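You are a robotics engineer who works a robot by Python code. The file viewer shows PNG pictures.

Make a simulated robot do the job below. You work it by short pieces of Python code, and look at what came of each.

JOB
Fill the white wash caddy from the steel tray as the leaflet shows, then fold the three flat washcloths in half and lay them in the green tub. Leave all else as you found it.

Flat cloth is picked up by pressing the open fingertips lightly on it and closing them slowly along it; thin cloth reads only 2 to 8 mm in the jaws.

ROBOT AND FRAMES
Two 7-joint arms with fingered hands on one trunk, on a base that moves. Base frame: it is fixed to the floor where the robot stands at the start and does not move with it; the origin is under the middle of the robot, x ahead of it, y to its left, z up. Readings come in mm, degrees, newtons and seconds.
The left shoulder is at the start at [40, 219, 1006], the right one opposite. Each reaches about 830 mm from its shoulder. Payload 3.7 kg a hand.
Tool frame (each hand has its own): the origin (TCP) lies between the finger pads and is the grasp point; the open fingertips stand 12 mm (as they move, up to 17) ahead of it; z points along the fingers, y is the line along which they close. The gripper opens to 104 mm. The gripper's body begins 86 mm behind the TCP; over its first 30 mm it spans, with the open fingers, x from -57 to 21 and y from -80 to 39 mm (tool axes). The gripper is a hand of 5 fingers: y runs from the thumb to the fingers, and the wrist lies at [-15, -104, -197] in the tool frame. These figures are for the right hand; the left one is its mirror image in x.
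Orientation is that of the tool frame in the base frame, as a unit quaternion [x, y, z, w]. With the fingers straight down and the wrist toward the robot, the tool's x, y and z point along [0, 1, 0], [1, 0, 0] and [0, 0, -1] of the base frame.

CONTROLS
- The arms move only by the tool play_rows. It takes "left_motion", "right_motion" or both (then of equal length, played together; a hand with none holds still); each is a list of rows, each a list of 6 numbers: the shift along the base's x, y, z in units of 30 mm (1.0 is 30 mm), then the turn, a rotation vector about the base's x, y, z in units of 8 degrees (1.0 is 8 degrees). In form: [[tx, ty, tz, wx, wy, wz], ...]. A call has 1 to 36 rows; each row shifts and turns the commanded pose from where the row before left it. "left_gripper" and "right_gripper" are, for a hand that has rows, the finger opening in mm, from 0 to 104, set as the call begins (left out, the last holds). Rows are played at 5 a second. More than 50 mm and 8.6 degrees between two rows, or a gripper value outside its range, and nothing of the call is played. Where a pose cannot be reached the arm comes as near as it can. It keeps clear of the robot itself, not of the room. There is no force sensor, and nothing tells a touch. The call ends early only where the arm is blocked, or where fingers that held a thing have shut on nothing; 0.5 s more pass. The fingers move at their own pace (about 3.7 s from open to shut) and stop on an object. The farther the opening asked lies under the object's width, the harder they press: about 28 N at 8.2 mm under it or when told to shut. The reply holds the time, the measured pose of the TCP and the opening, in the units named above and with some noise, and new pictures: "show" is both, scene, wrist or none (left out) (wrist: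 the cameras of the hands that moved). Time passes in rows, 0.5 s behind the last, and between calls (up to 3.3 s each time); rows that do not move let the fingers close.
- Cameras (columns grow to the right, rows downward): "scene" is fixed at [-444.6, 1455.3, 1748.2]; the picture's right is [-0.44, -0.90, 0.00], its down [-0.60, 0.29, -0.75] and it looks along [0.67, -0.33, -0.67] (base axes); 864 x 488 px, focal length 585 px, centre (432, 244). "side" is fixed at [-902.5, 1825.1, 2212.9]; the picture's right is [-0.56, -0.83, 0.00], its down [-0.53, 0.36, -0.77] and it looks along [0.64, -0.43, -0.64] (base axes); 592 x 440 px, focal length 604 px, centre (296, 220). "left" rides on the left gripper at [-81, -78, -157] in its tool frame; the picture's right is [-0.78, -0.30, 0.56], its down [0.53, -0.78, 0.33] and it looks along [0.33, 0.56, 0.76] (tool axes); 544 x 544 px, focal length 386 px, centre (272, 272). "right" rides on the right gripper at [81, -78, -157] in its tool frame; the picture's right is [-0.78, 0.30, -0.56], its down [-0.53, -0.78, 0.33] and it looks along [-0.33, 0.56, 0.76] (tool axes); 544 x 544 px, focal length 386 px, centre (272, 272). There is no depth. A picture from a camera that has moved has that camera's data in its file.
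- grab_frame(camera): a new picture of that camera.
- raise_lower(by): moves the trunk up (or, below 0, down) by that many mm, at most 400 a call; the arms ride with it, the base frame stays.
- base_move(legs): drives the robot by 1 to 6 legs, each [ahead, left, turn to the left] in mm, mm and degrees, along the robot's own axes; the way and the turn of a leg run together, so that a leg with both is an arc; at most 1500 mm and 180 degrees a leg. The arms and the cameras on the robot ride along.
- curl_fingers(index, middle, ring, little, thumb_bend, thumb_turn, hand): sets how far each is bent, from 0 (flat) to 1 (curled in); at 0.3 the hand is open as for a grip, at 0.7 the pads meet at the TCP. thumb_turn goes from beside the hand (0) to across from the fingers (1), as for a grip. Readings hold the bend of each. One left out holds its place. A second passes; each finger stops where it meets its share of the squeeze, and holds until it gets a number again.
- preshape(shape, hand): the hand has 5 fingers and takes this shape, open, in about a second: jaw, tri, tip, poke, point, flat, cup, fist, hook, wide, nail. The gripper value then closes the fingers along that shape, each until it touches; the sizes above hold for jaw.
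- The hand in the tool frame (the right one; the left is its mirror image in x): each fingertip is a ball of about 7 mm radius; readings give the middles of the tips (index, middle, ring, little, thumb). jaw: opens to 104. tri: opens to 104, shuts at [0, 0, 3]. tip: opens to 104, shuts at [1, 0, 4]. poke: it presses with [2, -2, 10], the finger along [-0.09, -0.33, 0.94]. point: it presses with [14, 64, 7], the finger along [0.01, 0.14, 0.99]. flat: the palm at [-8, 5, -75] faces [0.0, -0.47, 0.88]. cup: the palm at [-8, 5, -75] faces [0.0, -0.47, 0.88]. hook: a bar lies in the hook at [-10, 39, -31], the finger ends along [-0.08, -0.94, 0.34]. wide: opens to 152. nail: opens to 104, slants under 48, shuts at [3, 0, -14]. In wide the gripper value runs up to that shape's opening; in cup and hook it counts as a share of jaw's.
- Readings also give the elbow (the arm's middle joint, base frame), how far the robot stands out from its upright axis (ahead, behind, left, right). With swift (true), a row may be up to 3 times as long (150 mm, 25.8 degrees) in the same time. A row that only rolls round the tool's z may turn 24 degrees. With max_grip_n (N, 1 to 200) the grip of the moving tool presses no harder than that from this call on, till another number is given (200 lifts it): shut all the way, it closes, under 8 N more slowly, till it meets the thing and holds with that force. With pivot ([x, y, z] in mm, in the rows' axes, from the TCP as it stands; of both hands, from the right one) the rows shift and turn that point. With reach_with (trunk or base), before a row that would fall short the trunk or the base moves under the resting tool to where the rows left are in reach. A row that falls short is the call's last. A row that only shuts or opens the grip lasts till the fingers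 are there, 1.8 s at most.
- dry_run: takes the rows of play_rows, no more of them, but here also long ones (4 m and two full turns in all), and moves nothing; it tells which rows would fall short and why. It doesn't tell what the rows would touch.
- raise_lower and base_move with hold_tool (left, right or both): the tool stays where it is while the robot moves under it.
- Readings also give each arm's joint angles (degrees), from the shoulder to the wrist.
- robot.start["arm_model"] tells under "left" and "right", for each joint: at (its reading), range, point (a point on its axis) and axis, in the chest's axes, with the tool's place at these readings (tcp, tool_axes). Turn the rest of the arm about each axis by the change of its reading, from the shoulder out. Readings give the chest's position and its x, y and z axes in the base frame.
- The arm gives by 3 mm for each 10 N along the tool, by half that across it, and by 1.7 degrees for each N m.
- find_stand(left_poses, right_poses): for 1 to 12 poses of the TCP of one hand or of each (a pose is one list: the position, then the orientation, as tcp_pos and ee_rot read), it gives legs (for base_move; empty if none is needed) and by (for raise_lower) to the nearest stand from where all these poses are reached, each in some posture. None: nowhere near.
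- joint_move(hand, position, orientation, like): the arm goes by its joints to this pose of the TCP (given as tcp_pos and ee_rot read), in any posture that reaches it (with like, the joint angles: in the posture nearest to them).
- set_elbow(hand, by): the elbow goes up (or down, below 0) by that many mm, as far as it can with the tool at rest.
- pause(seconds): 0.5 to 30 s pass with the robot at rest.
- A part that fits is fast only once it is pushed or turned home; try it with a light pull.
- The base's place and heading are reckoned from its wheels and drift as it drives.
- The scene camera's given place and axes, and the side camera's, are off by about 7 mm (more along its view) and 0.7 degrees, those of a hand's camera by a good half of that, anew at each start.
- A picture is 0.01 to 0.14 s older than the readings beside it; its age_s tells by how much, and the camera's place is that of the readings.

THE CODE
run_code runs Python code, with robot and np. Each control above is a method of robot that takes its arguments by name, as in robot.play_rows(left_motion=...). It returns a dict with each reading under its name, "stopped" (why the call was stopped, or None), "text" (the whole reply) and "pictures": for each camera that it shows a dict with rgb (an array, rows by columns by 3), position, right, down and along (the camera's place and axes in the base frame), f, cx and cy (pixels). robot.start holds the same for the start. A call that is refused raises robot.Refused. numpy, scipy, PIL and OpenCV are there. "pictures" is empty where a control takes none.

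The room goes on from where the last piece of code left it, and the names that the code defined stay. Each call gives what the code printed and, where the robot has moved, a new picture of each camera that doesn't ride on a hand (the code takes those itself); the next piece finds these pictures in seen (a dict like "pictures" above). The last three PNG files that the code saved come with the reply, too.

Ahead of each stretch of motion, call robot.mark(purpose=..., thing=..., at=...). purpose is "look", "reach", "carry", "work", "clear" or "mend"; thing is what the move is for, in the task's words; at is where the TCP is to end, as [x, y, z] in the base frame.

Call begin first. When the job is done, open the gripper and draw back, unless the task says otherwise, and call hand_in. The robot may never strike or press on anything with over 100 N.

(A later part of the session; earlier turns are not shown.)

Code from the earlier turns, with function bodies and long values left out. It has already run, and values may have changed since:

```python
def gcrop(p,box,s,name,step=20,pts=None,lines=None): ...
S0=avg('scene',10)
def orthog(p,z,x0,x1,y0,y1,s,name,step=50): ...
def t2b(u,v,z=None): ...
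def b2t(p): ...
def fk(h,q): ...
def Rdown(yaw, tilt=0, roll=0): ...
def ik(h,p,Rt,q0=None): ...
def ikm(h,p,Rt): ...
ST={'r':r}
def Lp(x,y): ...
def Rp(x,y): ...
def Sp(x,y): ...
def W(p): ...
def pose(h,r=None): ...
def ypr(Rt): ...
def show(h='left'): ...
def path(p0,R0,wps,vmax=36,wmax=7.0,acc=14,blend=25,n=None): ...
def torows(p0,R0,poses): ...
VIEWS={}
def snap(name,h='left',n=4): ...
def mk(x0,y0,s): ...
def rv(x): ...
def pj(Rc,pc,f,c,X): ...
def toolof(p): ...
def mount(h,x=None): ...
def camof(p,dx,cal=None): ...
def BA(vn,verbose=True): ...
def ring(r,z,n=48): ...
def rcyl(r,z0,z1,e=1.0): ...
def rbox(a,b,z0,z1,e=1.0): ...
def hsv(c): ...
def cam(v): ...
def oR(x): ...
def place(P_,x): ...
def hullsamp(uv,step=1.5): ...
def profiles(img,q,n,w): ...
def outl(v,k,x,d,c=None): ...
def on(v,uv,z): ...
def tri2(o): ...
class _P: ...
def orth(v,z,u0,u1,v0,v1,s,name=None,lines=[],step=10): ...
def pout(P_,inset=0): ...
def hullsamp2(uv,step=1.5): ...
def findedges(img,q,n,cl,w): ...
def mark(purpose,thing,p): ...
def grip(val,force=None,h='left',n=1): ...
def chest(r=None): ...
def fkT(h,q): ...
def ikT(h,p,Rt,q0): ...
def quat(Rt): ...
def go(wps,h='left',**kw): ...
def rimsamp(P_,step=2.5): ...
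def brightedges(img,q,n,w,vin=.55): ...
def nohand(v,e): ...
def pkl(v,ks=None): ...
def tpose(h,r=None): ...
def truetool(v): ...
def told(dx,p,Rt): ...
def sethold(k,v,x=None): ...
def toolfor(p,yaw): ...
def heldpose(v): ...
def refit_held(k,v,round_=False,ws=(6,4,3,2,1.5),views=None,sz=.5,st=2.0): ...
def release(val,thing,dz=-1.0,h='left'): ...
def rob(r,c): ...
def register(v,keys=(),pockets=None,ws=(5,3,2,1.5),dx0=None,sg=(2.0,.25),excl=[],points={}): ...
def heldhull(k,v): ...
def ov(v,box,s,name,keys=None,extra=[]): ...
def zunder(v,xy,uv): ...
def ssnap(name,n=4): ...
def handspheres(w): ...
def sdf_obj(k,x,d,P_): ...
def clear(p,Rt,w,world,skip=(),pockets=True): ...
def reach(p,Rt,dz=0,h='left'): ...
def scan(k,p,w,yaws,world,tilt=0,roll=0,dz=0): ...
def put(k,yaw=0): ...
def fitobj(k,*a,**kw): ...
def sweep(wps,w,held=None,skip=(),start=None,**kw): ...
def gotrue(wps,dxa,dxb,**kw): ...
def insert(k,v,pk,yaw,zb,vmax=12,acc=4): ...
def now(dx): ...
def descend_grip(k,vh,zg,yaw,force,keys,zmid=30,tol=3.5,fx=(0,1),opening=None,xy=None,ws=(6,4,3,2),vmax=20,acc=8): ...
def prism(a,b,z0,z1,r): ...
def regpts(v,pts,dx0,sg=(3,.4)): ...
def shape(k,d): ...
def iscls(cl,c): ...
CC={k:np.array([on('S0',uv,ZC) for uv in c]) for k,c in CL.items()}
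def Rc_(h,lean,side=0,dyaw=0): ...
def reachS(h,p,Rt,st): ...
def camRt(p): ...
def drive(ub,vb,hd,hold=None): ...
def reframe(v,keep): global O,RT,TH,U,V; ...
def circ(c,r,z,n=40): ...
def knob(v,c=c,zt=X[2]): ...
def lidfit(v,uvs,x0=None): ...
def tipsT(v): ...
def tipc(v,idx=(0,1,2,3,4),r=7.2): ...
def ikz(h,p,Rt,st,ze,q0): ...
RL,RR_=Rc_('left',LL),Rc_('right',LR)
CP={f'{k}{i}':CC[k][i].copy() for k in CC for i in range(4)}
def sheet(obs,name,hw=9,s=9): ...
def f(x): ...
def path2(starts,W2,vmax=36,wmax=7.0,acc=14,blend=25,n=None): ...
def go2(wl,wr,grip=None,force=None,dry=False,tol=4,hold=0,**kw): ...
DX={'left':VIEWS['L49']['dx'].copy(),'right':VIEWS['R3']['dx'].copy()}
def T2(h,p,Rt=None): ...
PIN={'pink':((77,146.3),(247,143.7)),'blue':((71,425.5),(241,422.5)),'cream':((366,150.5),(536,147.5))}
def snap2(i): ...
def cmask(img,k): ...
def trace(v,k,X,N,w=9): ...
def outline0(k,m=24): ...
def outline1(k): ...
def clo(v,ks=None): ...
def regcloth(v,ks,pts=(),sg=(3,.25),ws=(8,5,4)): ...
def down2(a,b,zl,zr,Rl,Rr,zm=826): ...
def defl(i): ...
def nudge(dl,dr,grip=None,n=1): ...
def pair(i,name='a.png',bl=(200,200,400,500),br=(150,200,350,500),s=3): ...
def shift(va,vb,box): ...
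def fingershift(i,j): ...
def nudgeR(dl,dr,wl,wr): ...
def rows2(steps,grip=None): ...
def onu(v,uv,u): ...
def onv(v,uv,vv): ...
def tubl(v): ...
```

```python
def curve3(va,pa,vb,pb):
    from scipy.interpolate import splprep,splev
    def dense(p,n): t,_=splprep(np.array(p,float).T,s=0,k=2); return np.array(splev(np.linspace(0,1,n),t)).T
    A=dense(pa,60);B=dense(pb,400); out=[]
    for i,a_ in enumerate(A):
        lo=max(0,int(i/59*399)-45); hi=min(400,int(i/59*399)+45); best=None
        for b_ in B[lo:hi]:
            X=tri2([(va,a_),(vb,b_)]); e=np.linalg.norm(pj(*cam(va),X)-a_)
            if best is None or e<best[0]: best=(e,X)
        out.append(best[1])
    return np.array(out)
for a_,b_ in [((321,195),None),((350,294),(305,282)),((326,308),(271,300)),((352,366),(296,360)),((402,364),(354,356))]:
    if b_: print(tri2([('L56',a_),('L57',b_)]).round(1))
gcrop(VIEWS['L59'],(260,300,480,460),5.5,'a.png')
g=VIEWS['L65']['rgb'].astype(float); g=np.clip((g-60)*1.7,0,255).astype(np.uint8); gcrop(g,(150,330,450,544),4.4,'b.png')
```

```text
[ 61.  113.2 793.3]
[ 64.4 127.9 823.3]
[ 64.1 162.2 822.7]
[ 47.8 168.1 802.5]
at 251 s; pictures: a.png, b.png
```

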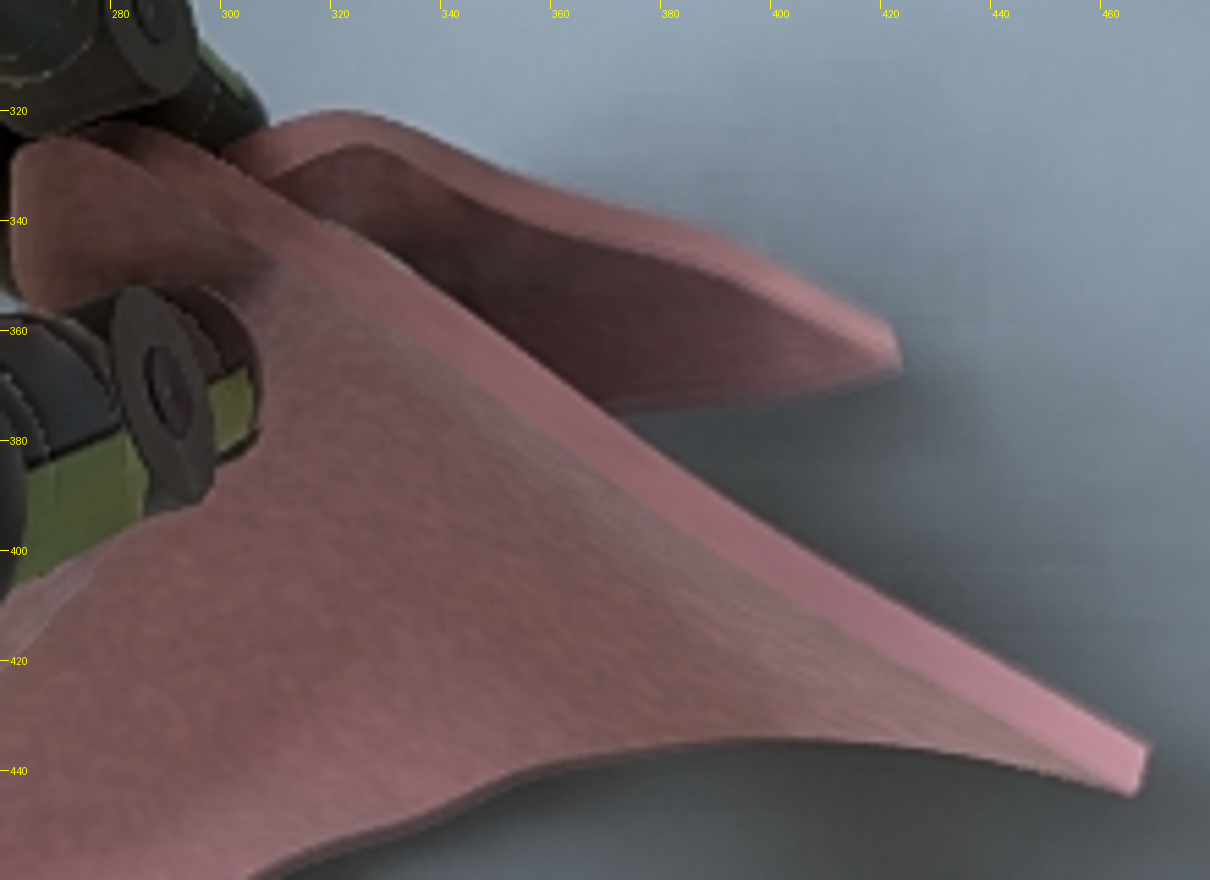

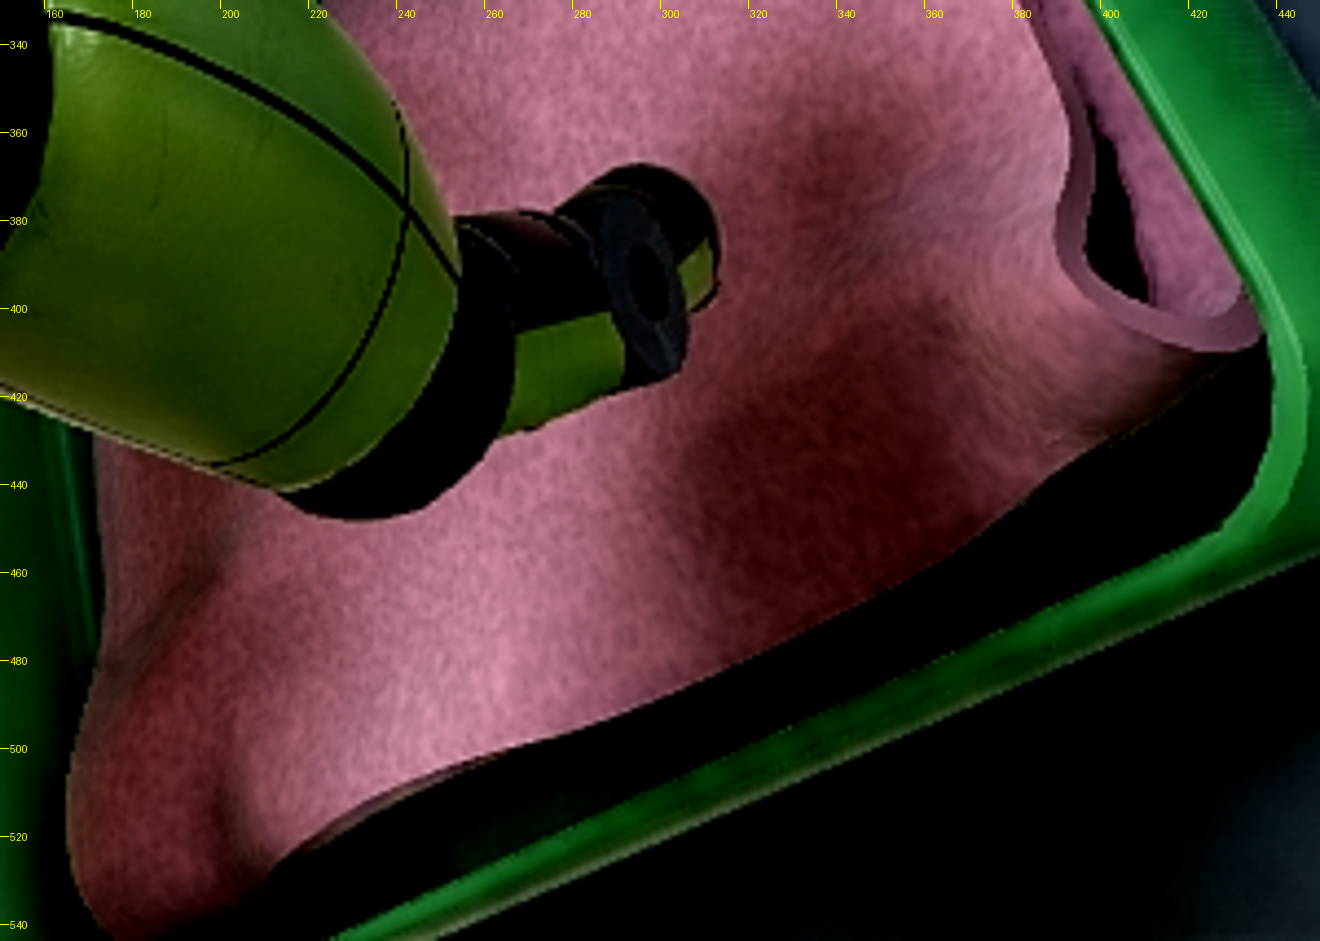

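```python
PIN['blue']=((66,424.5),(241,421.5)); a,b=PIN['blue']; print(CC['blue'].round(1),DX)
DX['left']=np.array([-2.3,-5.7,.8,.05,-.5,-.6]); DX['right']=DX['right']+np.array([-2.4,2.6,-1.5,0,0,.2])
wl=[T2('left',(230,450,905)),T2('left',(100,428,885),RL),T2('left',(*a,842))]; wr=[T2('right',(408,448,910)),T2('right',(275,425,890),RR_),T2('right',(b[0]-2,b[1],842))]
go2(wl,wr,dry=True)
for v0 in (300,310,320):
    l2=[T2('left',(66,410,905)),T2('left',(130,v0+10,905)),T2('left',(354,v0,895)),T2('left',(354,395,860)),T2('left',(354,480,835))]
    r2=[T2('right',(241,408,905)),T2('right',(305,v0+10,905)),T2('right',(529,v0,895)),T2('right',(529,395,860)),T2('right',(529,480,835))]
    go2(l2,r2,dry=True,vmax=45)
    print(ikz('left',told(DX['left'],(354,v0,895),None)[0],RL,(-183.2,413.7,13,1126),1110,np.array([89,7,-94,67,112,-52,-55.])))
```

```text
[[275.5 299.6 806.5]
 [ 24.  303.2 806.5]
 [ 23.1 549.6 806.5]
 [274.3 547.3 806.5]] {'left': array([-3.36146485, -7.95719697,  1.70222894, -0.03979456, -0.51171855, -0.50946576]), 'right': array([11.75687751,  2.6684413 ,  2.351671  ,  0.00782058,  0.03799036,  0.1552184 ])}
11 every row is in reach
21 every row is in reach
(array([ 87., -12., -93.,  50., 109., -52., -52.]), 0.0, 11, array([ 124.,  618., 1110.]))
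21 every row is in reach
(array([ 87., -10., -93.,  52., 109., -52., -52.]), 0.0, 13, array([ 124.,  628., 1110.]))
20 every row is in reach
(array([ 87.,  -9., -93.,  53., 109., -52., -52.]), 0.0, 14, array([ 124.,  638., 1110.]))
at 251 s; pictures: scene, side
```

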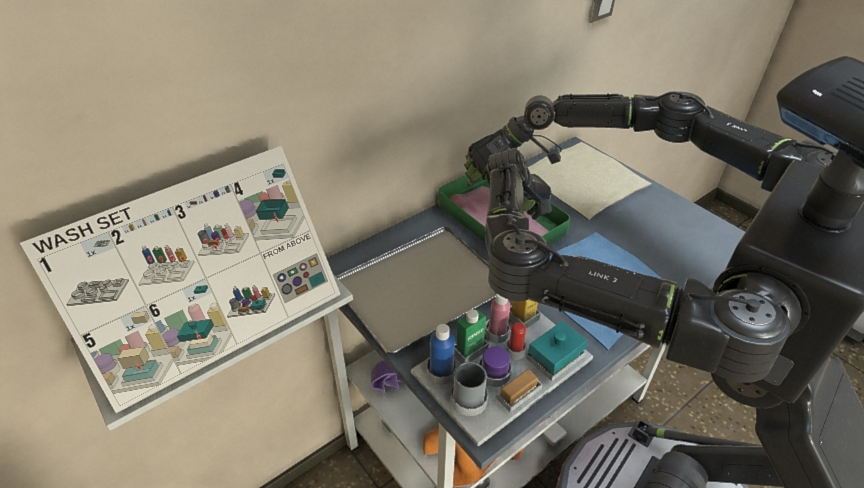

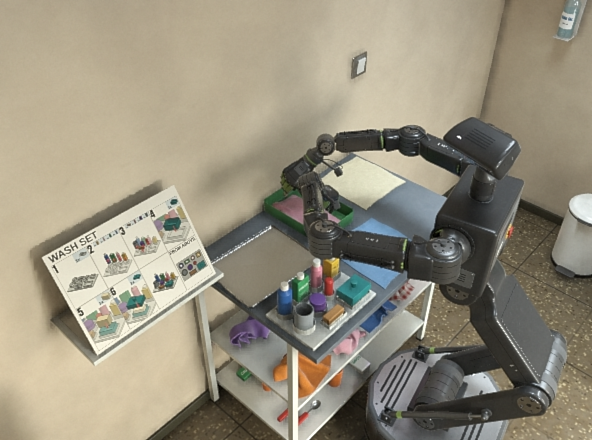

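```python
PIN['blue']=((66,422.5),(241,420.5)); a,b=PIN['blue']
mark('reach','blue washcloth',(*a,812))
wl=[T2('left',(230,448,905)),T2('left',(100,426,885),RL),T2('left',(*a,840))]; wr=[T2('right',(408,446,910)),T2('right',(275,424,890),RR_),T2('right',(b[0]-1,b[1],840))]
go2(wl,wr,grip=102,vmax=30,acc=10)
snap2(66); print(ST['r']['left_fingertips'],ST['r']['right_fingertips'])
gcrop(VIEWS['R66'],(0,0,544,544),1.9,'a.png',lines=clo('R66',['blue'])+tipc('R66',(0,4))+tubl('R66'))
gcrop(VIEWS['L66'],(0,0,544,544),1.9,'b.png',lines=clo('L66',['blue','cream'])+tipc('L66',(0,1,4)))
ssnap('S19'); VIEWS['S19']['cT']=S0['cT']; gcrop(VIEWS['S19'],(430,130,590,280),6,'c.png')
```

```text
left tcp [ 68.7 428.5 839.4] ypr [-89.4  -0.1  11.7] open 96.8 q [  87.   25. -108.  135.   51.  -45.   17.] elb [  67.  817. 1101.] chest z 1124.2 stopped None
right tcp [230.  417.  839.3] ypr [ 89.6  -0.  -26. ] open 102.5 q [  83.   51. -106.  131.   37.  -46.   16.] elb [ 164.   29. 1094.] chest z 1124.2 stopped None
[[-8.7, 58.2, 2.6], [8.5, 58.3, 4.0], [25.6, -6.8, -55.3], [36.3, -8.1, -61.8], [-0.1, -58.9, 1.9]] [[0.7, 56.2, 3.6], [-8.4, -4.1, -47.0], [-24.6, -7.4, -55.0], [-36.4, -7.5, -61.7], [-0.5, -58.7, 1.6]]
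at 255 s; pictures: scene, side, a.png, b.png, c.png
```

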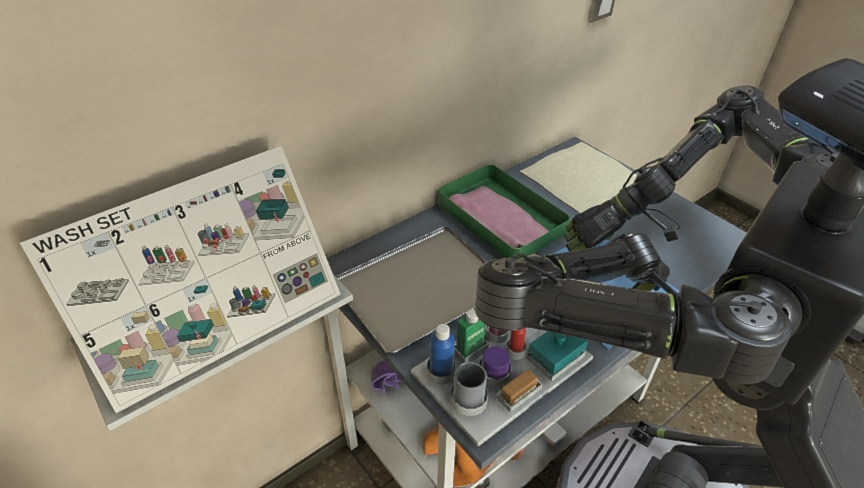

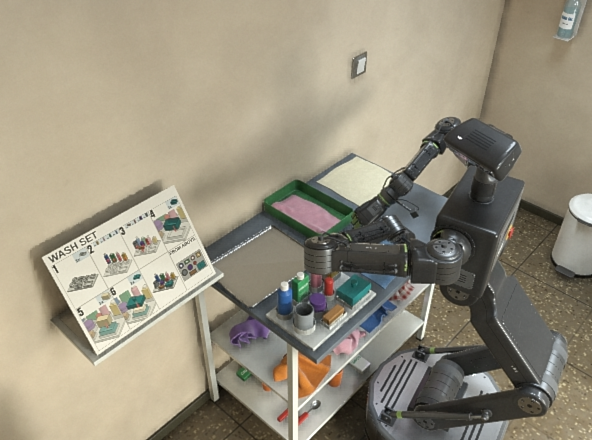

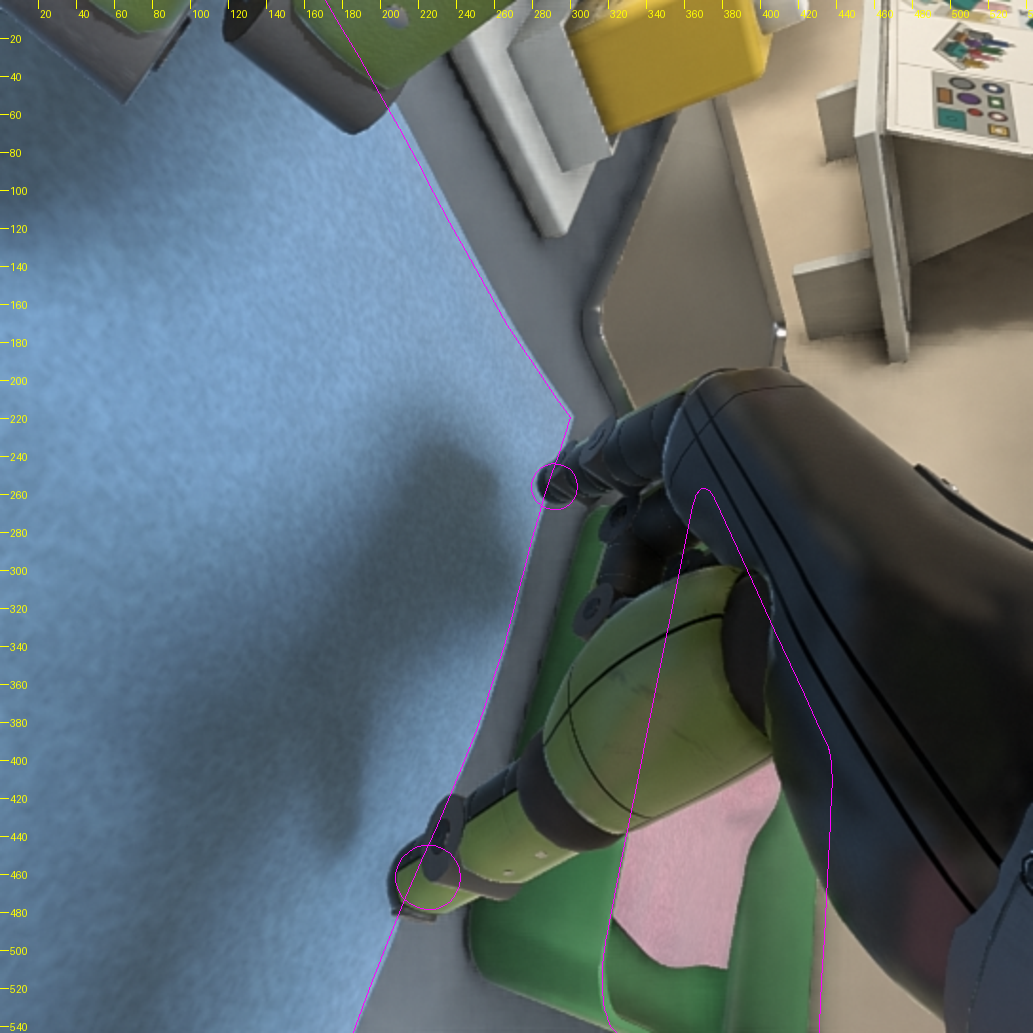

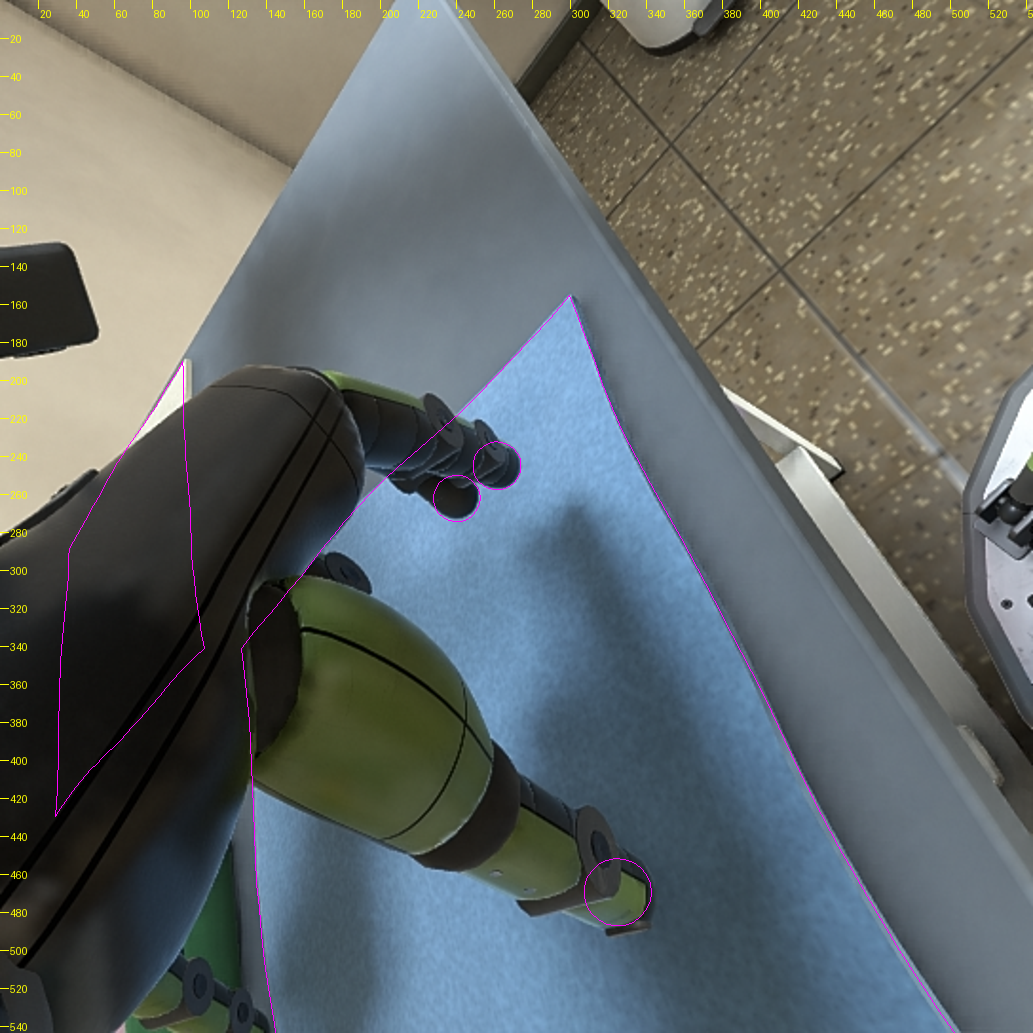

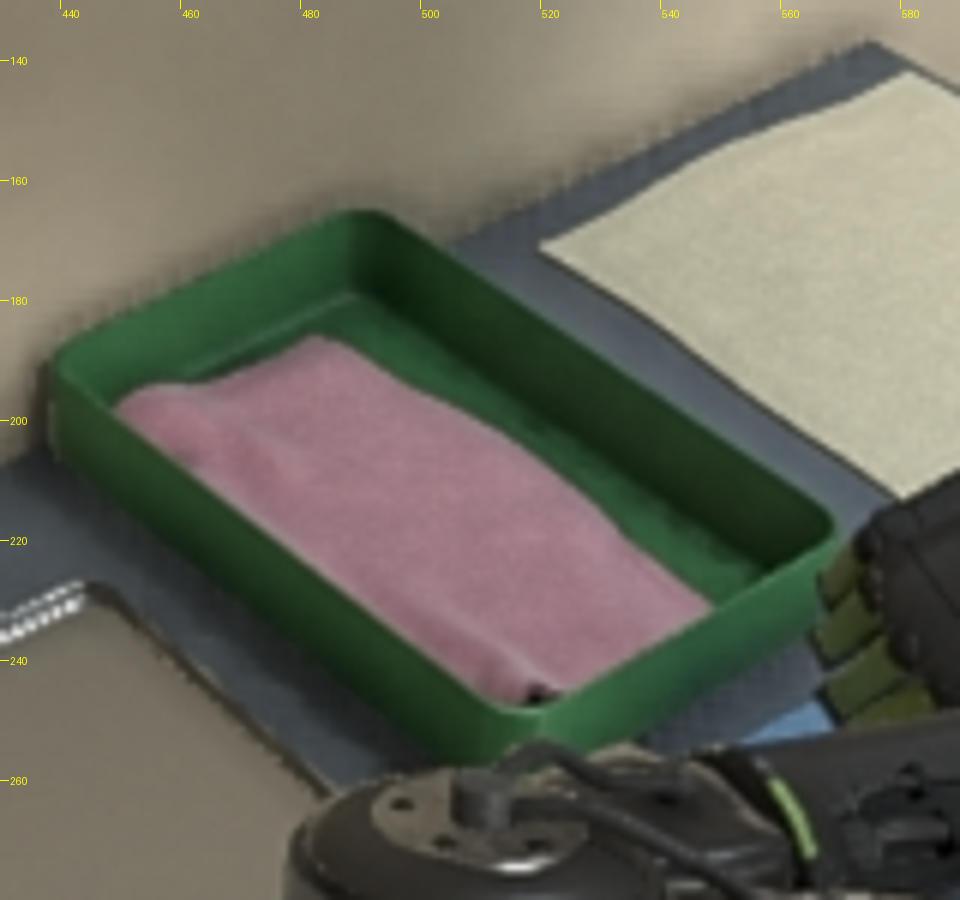

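```python
regcloth('R66',['blue'],[(CP['blue3'],(301,219))],sg=(2,.2)); regcloth('L66',['blue'],[(CP['blue1'],(300.3,155.7)),(CP['cream1'],(97,189))],sg=(2,.2))
print(tipsT('L66')[[0,1,4]].round(1),tipsT('R66')[[0,4]].round(1))
DX['left'][2]=2.84; DX['left'][3]=.44; DX['right'][2]=.51; DX['right'][3]=-.06
down2(a,b,811.3,810.9,rv([.1,0,0])@RL,rv([-.45,0,0])@RR_); defl(67)
FB={'L':{'index':(245,222,280,262),'mid':(222,250,256,278),'thumb':(295,440,348,495)},'R':{'index':(278,230,315,270),'thumb':(198,430,245,490)}}
fingershift(66,67); pair(67,'a.png',(180,180,420,520),(130,180,370,520),3)
```

```text
regcloth R66 [ 9.27  4.42 -0.43  0.   -0.05  0.4 ] n 26 med 0.47 [ 0.8 -0.3]
regcloth L66 [-2.55 -5.14  1.42  0.06 -0.5  -0.51] n 35 med 0.49 [-0.4 -0.3 -0.3  0.5]
[[ 58.  365.2 836.2]
 [ 75.1 365.1 838.4]
 [ 65.9 482.3 839. ]] [[240.9 476.4 835.2]
 [240.9 361.5 837.7]]
left tcp [ 68.6 427.9 809.6] ypr [-89.4   0.3  11.4] open 96.8 q [  82.   26. -111.  133.   46.  -43.   16.] elb [  64.  817. 1076.] chest z 1124.2 stopped None
right tcp [231.4 416.7 811.7] ypr [ 89.6  -0.2 -26.5] open 102.5 q [  78.   50. -106.  129.   31.  -44.   16.] elb [ 164.   31. 1075.] chest z 1124.2 stopped None
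left defl [-0.2   0.3   0.98] [0.04 0.07 0.1 ] [[-8.7, 58.2, 2.6], [0.2, -59.7, 2.2]] 96.8
right defl [ 0.25 -0.3   1.09] [ 0.22 -0.39 -0.13] [[-0.9, 57.6, 3.0], [-0.8, -59.0, 2.4]] 102.5
L {'index': [-0.4, -0.19], 'mid': [-0.07, -0.09], 'thumb': [0.01, 0.77]}
R {'index': [0.97, 0.45], 'thumb': [1.13, 0.6]}
at 257 s; pictures: scene, side, a.png
```

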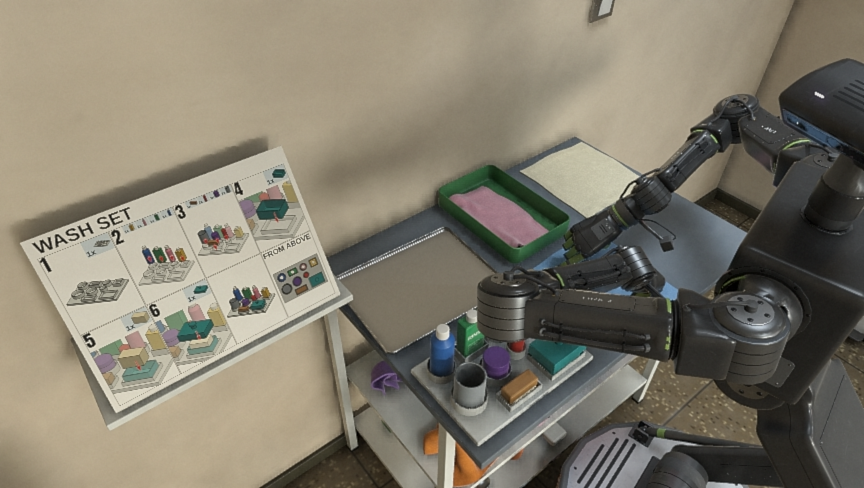

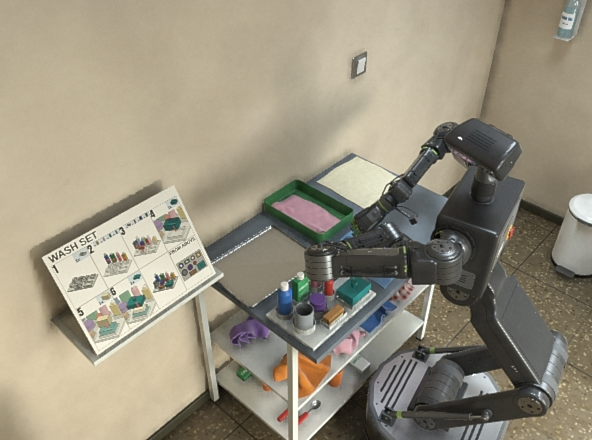

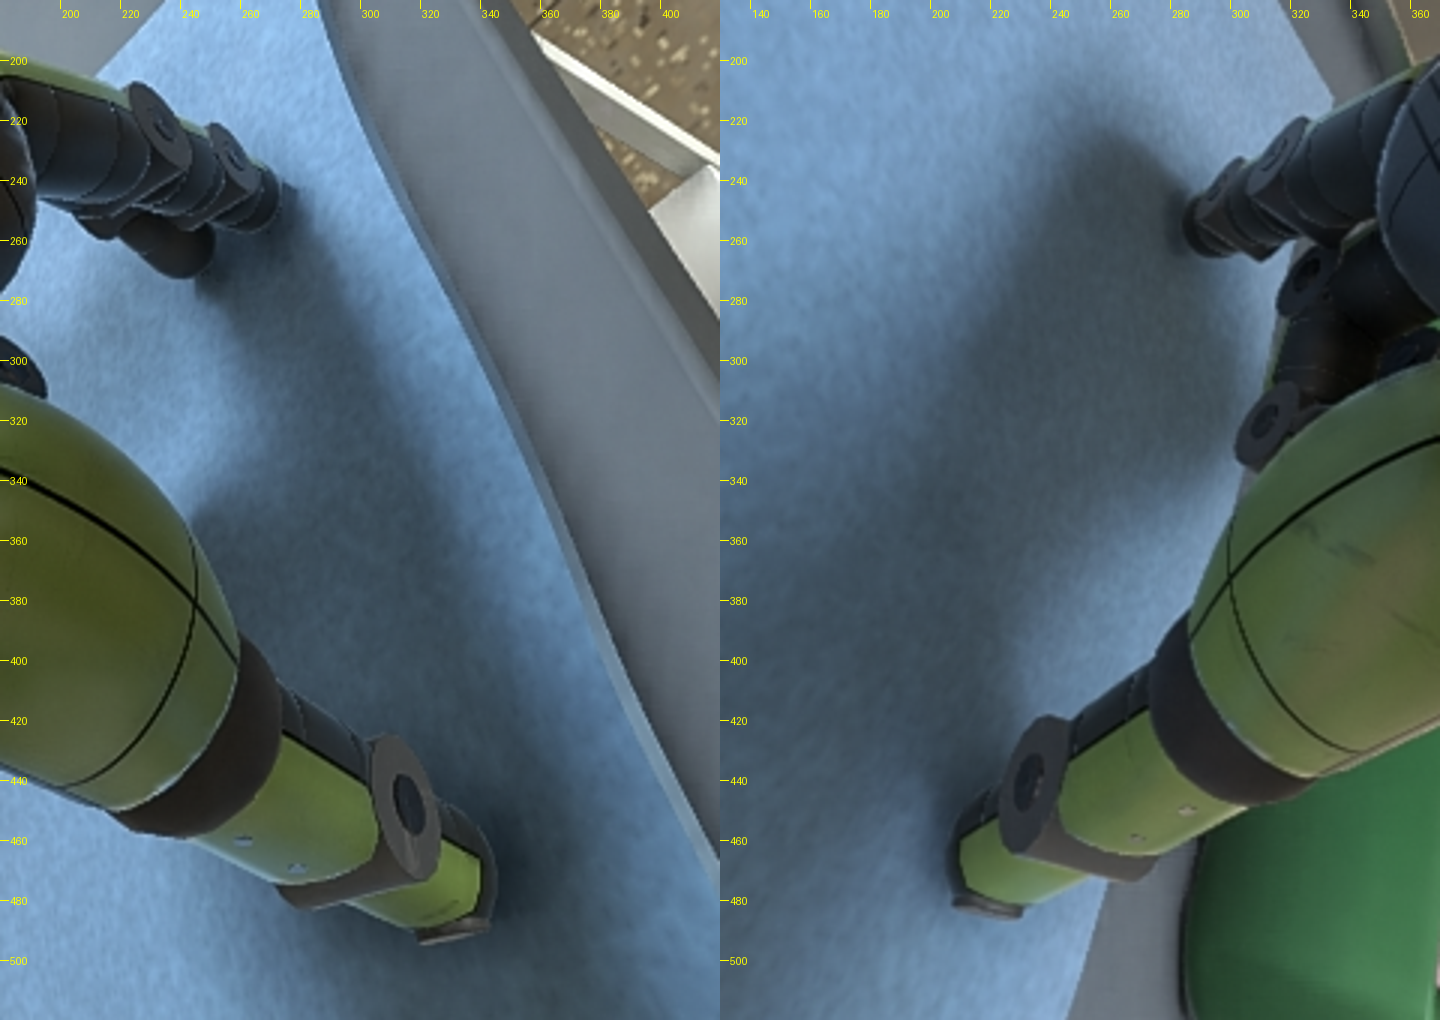

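```python
mark('work','blue washcloth',(*a,812))
r=robot.play_rows(left_motion=[[0]*6]*12,right_motion=[[0]*6]*12,left_gripper=0,right_gripper=0,max_grip_n=12); ST['r']=r; print(r['time_s'],r['stopped']); defl(68)
print(r['left_fingertips'])
pair(68,'a.png',(0,60,544,544),(0,60,544,544),1.5)
```

```text
263.2 None
left defl [ 0.54 -0.99  2.39] [-0.43 -0.02 -0.06] [[-7.8, 18.7, 2.5], [-1.1, -15.8, 1.0]] 13.4
right defl [0.2  0.62 1.75] [ 0.06 -0.18 -0.01] [[2.0, 8.1, 2.1], [0.8, -9.9, 1.0]] 13.2
[[-7.8, 18.7, 2.5], [9.1, -4.0, 1.7], [24.8, -3.6, -65.9], [36.8, -4.8, -71.1], [-1.1, -15.8, 1.0]]
at 263 s; pictures: scene, side, a.png
```

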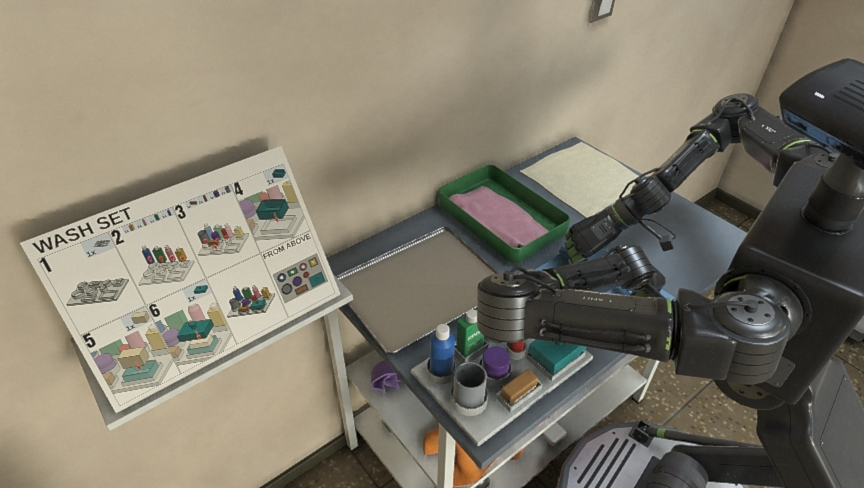

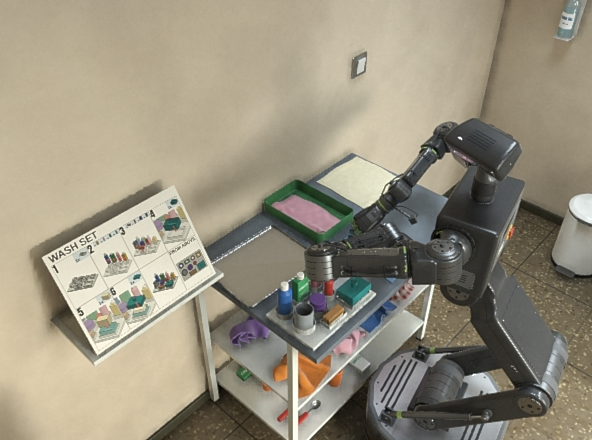

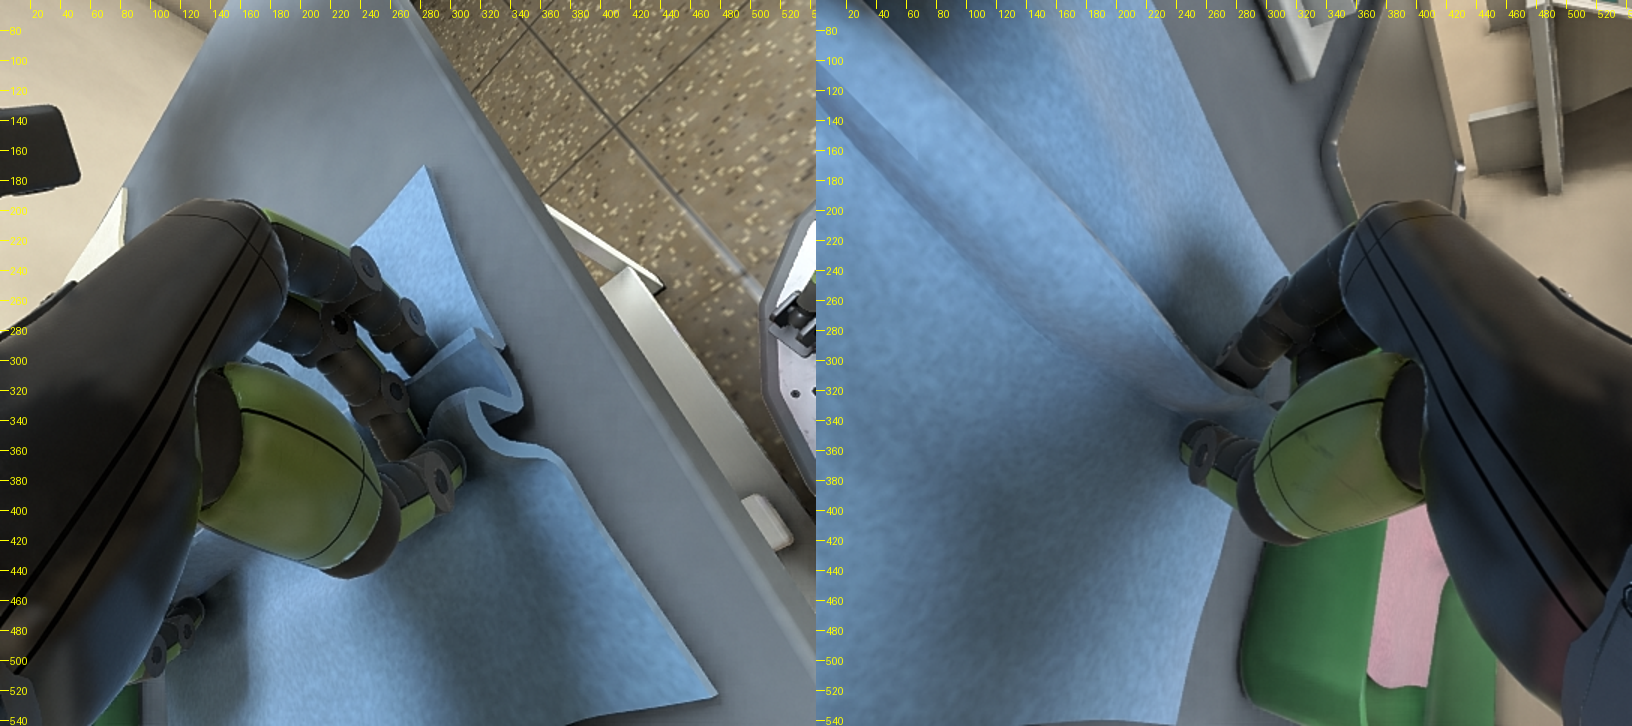

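```python
pair(68,'a.png',(220,250,400,410),(190,260,370,420),4.5)
print('corners',on('L68',(283,170),806.5).round(0),on('L68',(478,522),806.5).round(0),on('R68',(240,542),806.5).round(0))
print('left edge',[on('R68',q,806.5).round(0)[:2].tolist() for q in [(230,85),(270,170),(312,240)]],[on('L68',q,806.5).round(0)[:2].tolist() for q in [(430,532),(380,542)]],'right edge',[on('R68',q,806.5).round(0)[:2].tolist() for q in [(200,539),(150,542)]],on('L68',(237,222),806.5).round(0))
print(tipsT('L68')[[0,1,4]].round(0),tipsT('R68')[[0,4]].round(0))
```

```text
corners [ 27. 329. 806.] [ 20. 511. 806.] [280. 338. 806.]
left edge [[152.0, 512.0], [200.0, 505.0], [260.0, 507.0]] [[37.0, 510.0], [58.0, 509.0]] right edge [[250.0, 334.0], [223.0, 329.0]] [ 73. 330. 806.]
[[ 59. 403. 810.]
 [ 76. 426. 814.]
 [ 66. 437. 812.]] [[240. 429. 810.]
 [241. 411. 811.]]
at 263 s; pictures: a.png
```

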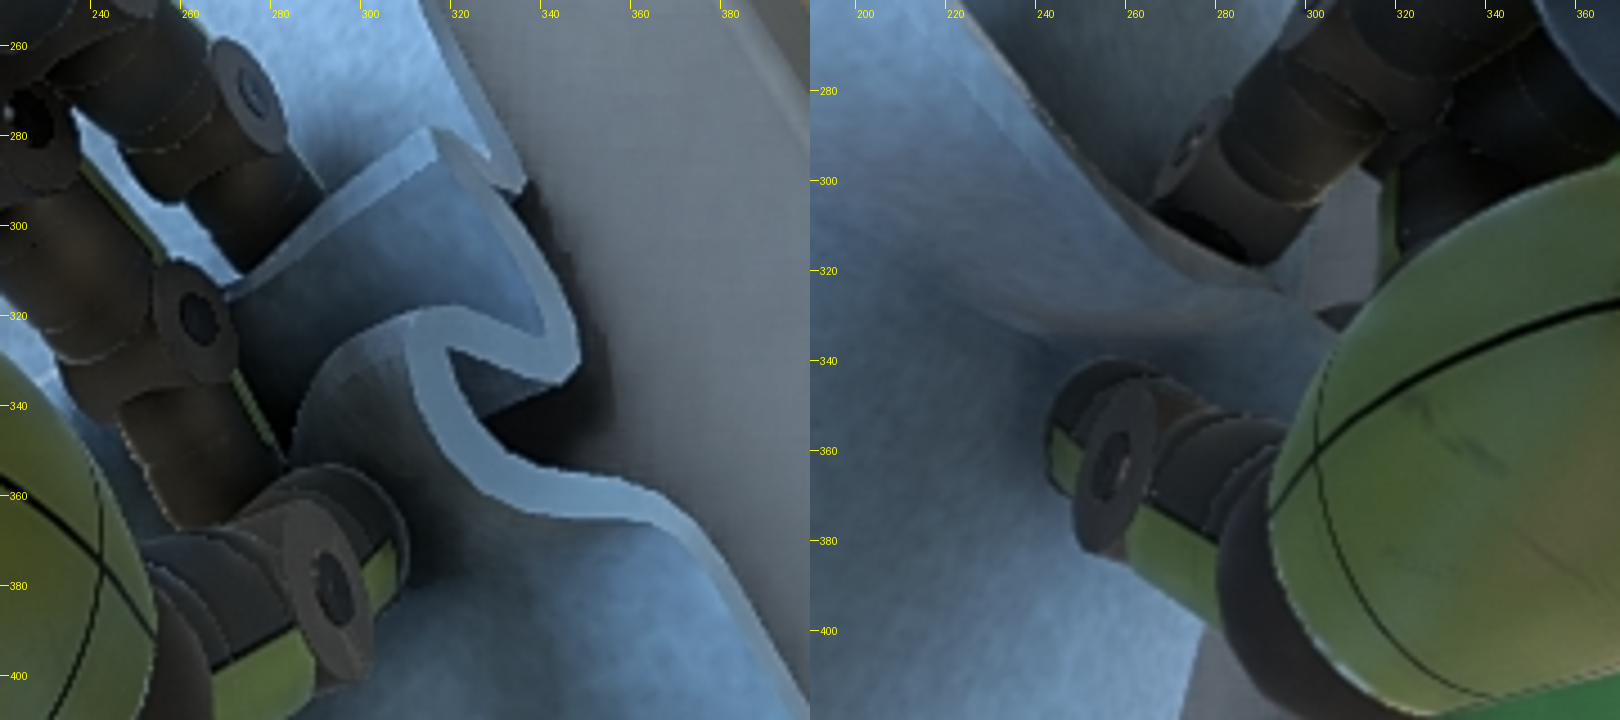

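```python
mark('work','blue washcloth',(*a,900))
rows2([([0,0,z],[0,0,z]) for z in (1.5,2,2,2.5,4,7,9,8,4)])
snap2(69); print(ST['r']['left_fingertips'],ST['r']['right_fingertips'])
pair(69,'a.png',(0,60,544,544),(0,60,544,544),1.5)
pair(69,'b.png',(220,250,400,410),(190,260,370,420),4.5)
```

```text
left tcp [ 69.6 427.7 848.4] ypr [-89.3   0.6  11.2] open 11.0 q [  88.   26. -108.  135.   53.  -43.   17.] elb [  67.  819. 1111.] chest z 1125.4 stopped None
right tcp [231.6 416.7 849.8] ypr [ 89.7  -0.5 -26.1] open 13.2 q [  86.   51. -106.  132.   40.  -46.   15.] elb [ 166.   29. 1103.] chest z 1125.4 stopped None
[[-7.8, 15.6, 2.9], [10.1, -6.6, -0.6], [24.8, -3.6, -65.9], [36.8, -4.8, -71.1], [-1.5, -8.8, 0.2]] [[1.4, 7.4, 3.1], [-8.3, -2.5, -58.9], [-25.6, -4.4, -64.8], [-36.9, -4.7, -70.0], [0.8, -9.9, 1.0]]
at 265 s; pictures: scene, side, a.png, b.png
```

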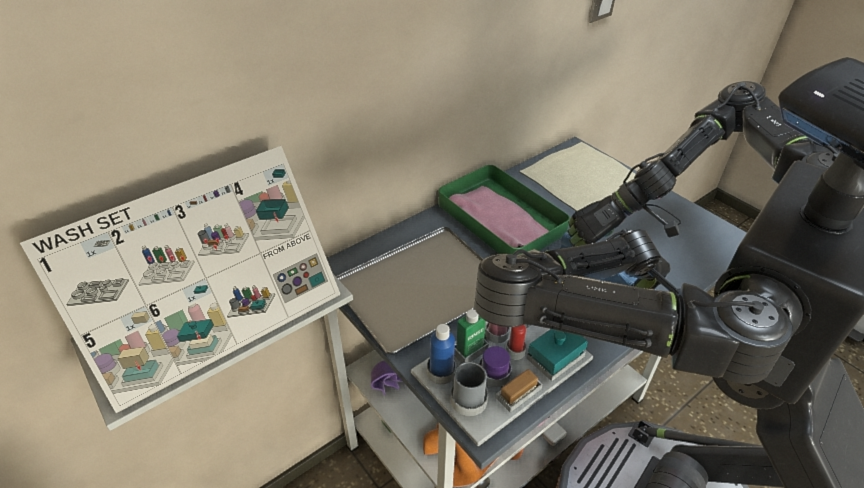

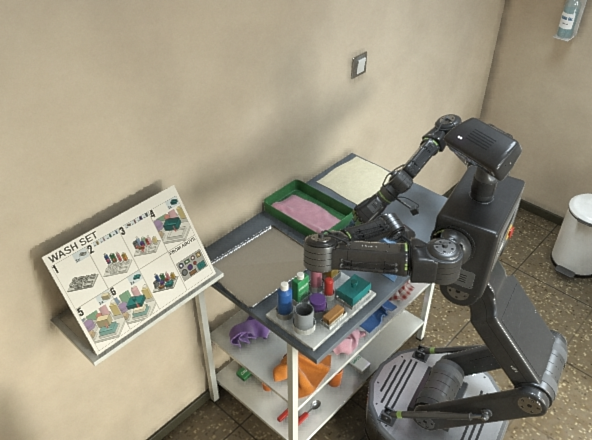

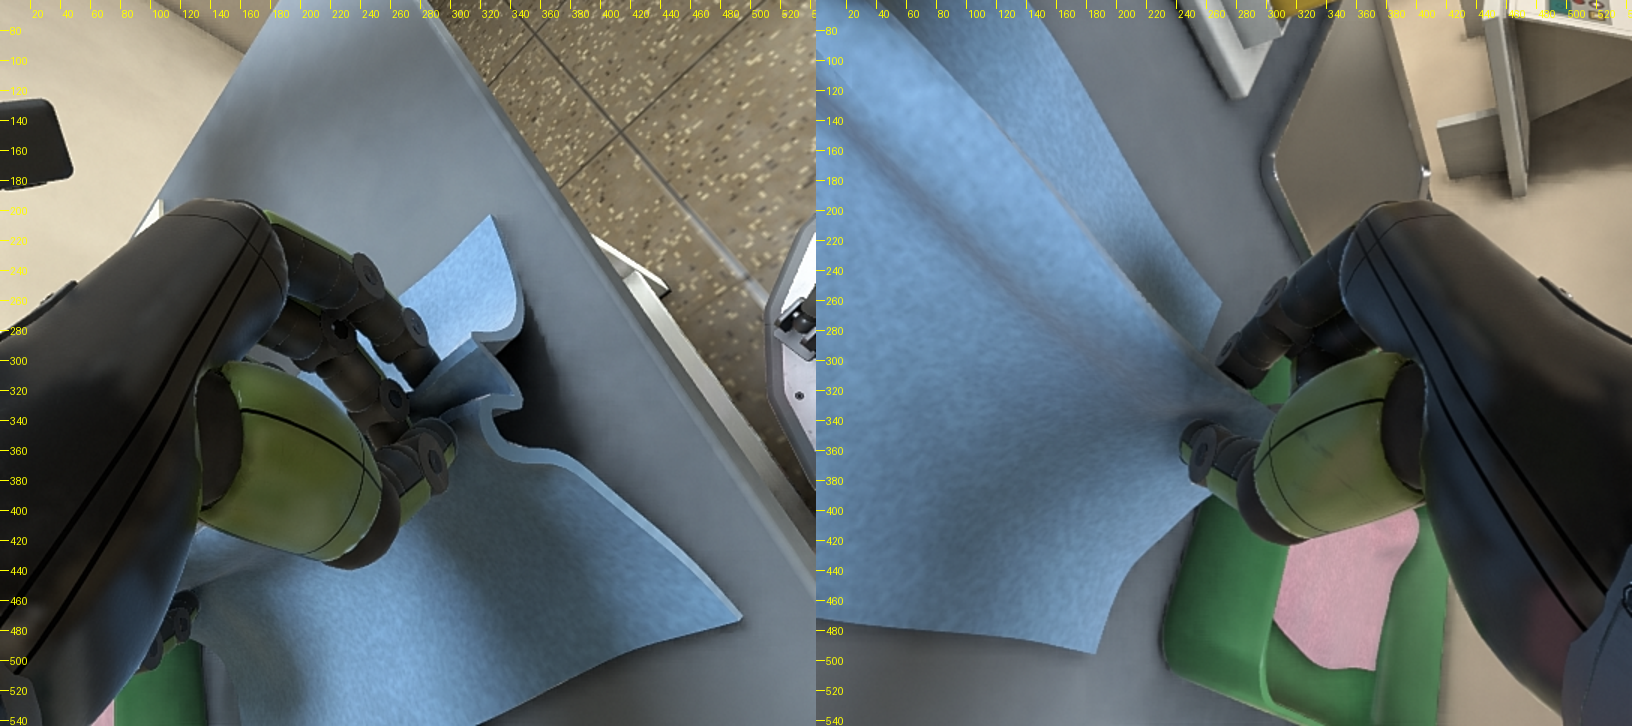

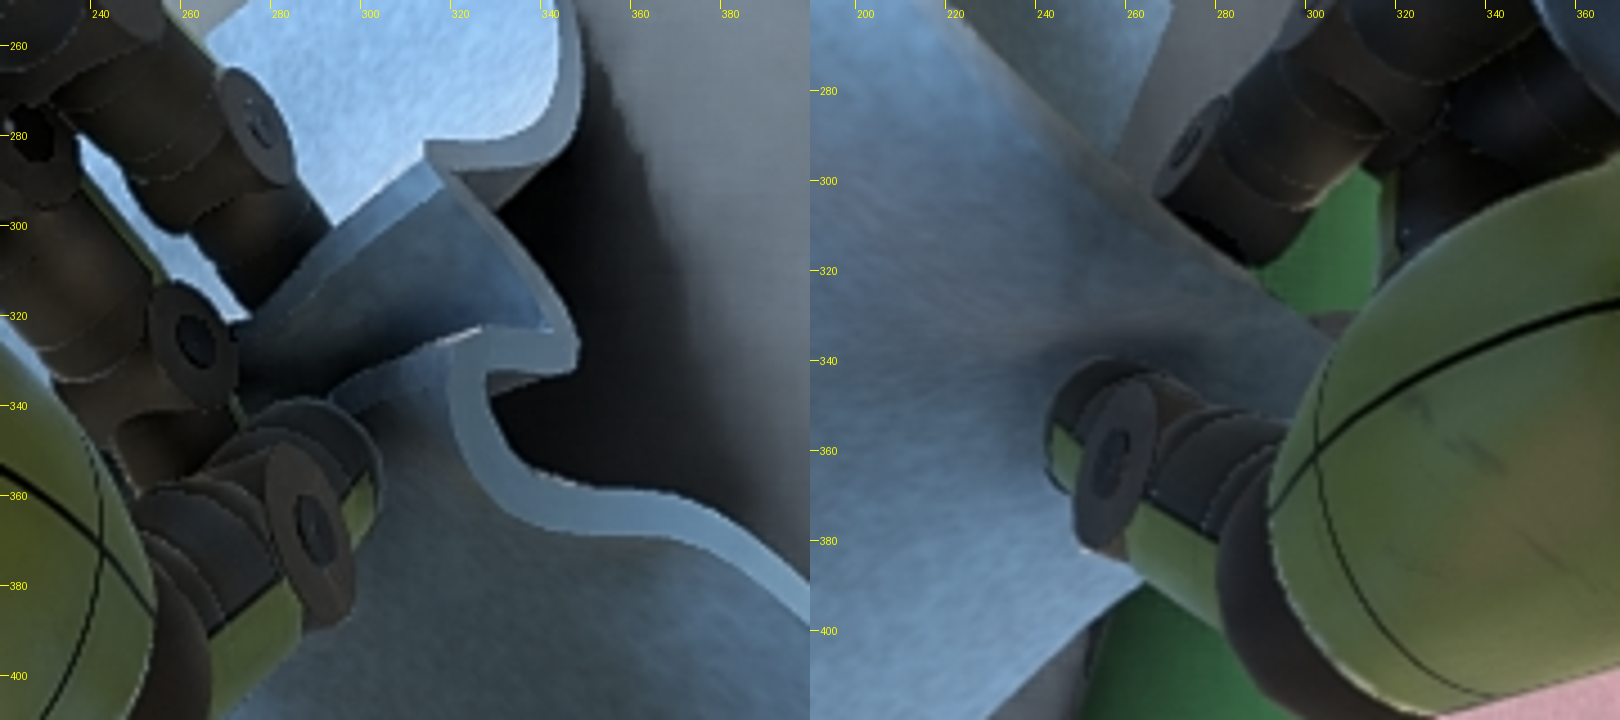

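```python
go2([T2('left',(66,421,885)),T2('left',(70,412,918))],[T2('right',(242,419,885)),T2('right',(247,411,918))],vmax=14,acc=5,blend=10)
snap2(70); print(ST['r']['left_fingertips'],ST['r']['right_fingertips'])
pair(70,'a.png',(0,60,544,544),(0,60,544,544),1.5)
```

```text
left tcp [ 72.6 417.1 915.1] ypr [-89.8   0.8  11.2] open 10.8 q [  98.   24. -101.  136.   69.  -44.   15.] elb [  69.  812. 1165.] chest z 1125.3 stopped None
right tcp [237.  407.  917.9] ypr [ 89.7  -0.8 -26.1] open 13.2 q [  96.   54. -102.  134.   57.  -48.    8.] elb [ 156.   15. 1144.] chest z 1125.3 stopped None
[[-7.8, 15.6, 2.9], [10.1, -6.6, -0.6], [24.8, -3.6, -65.9], [36.8, -4.8, -71.1], [-1.5, -8.8, 0.2]] [[1.4, 7.4, 3.1], [-8.3, -2.5, -58.9], [-25.6, -4.4, -64.8], [-36.9, -4.7, -70.0], [0.8, -9.9, 1.0]]
at 269 s; pictures: scene, side, a.png
```

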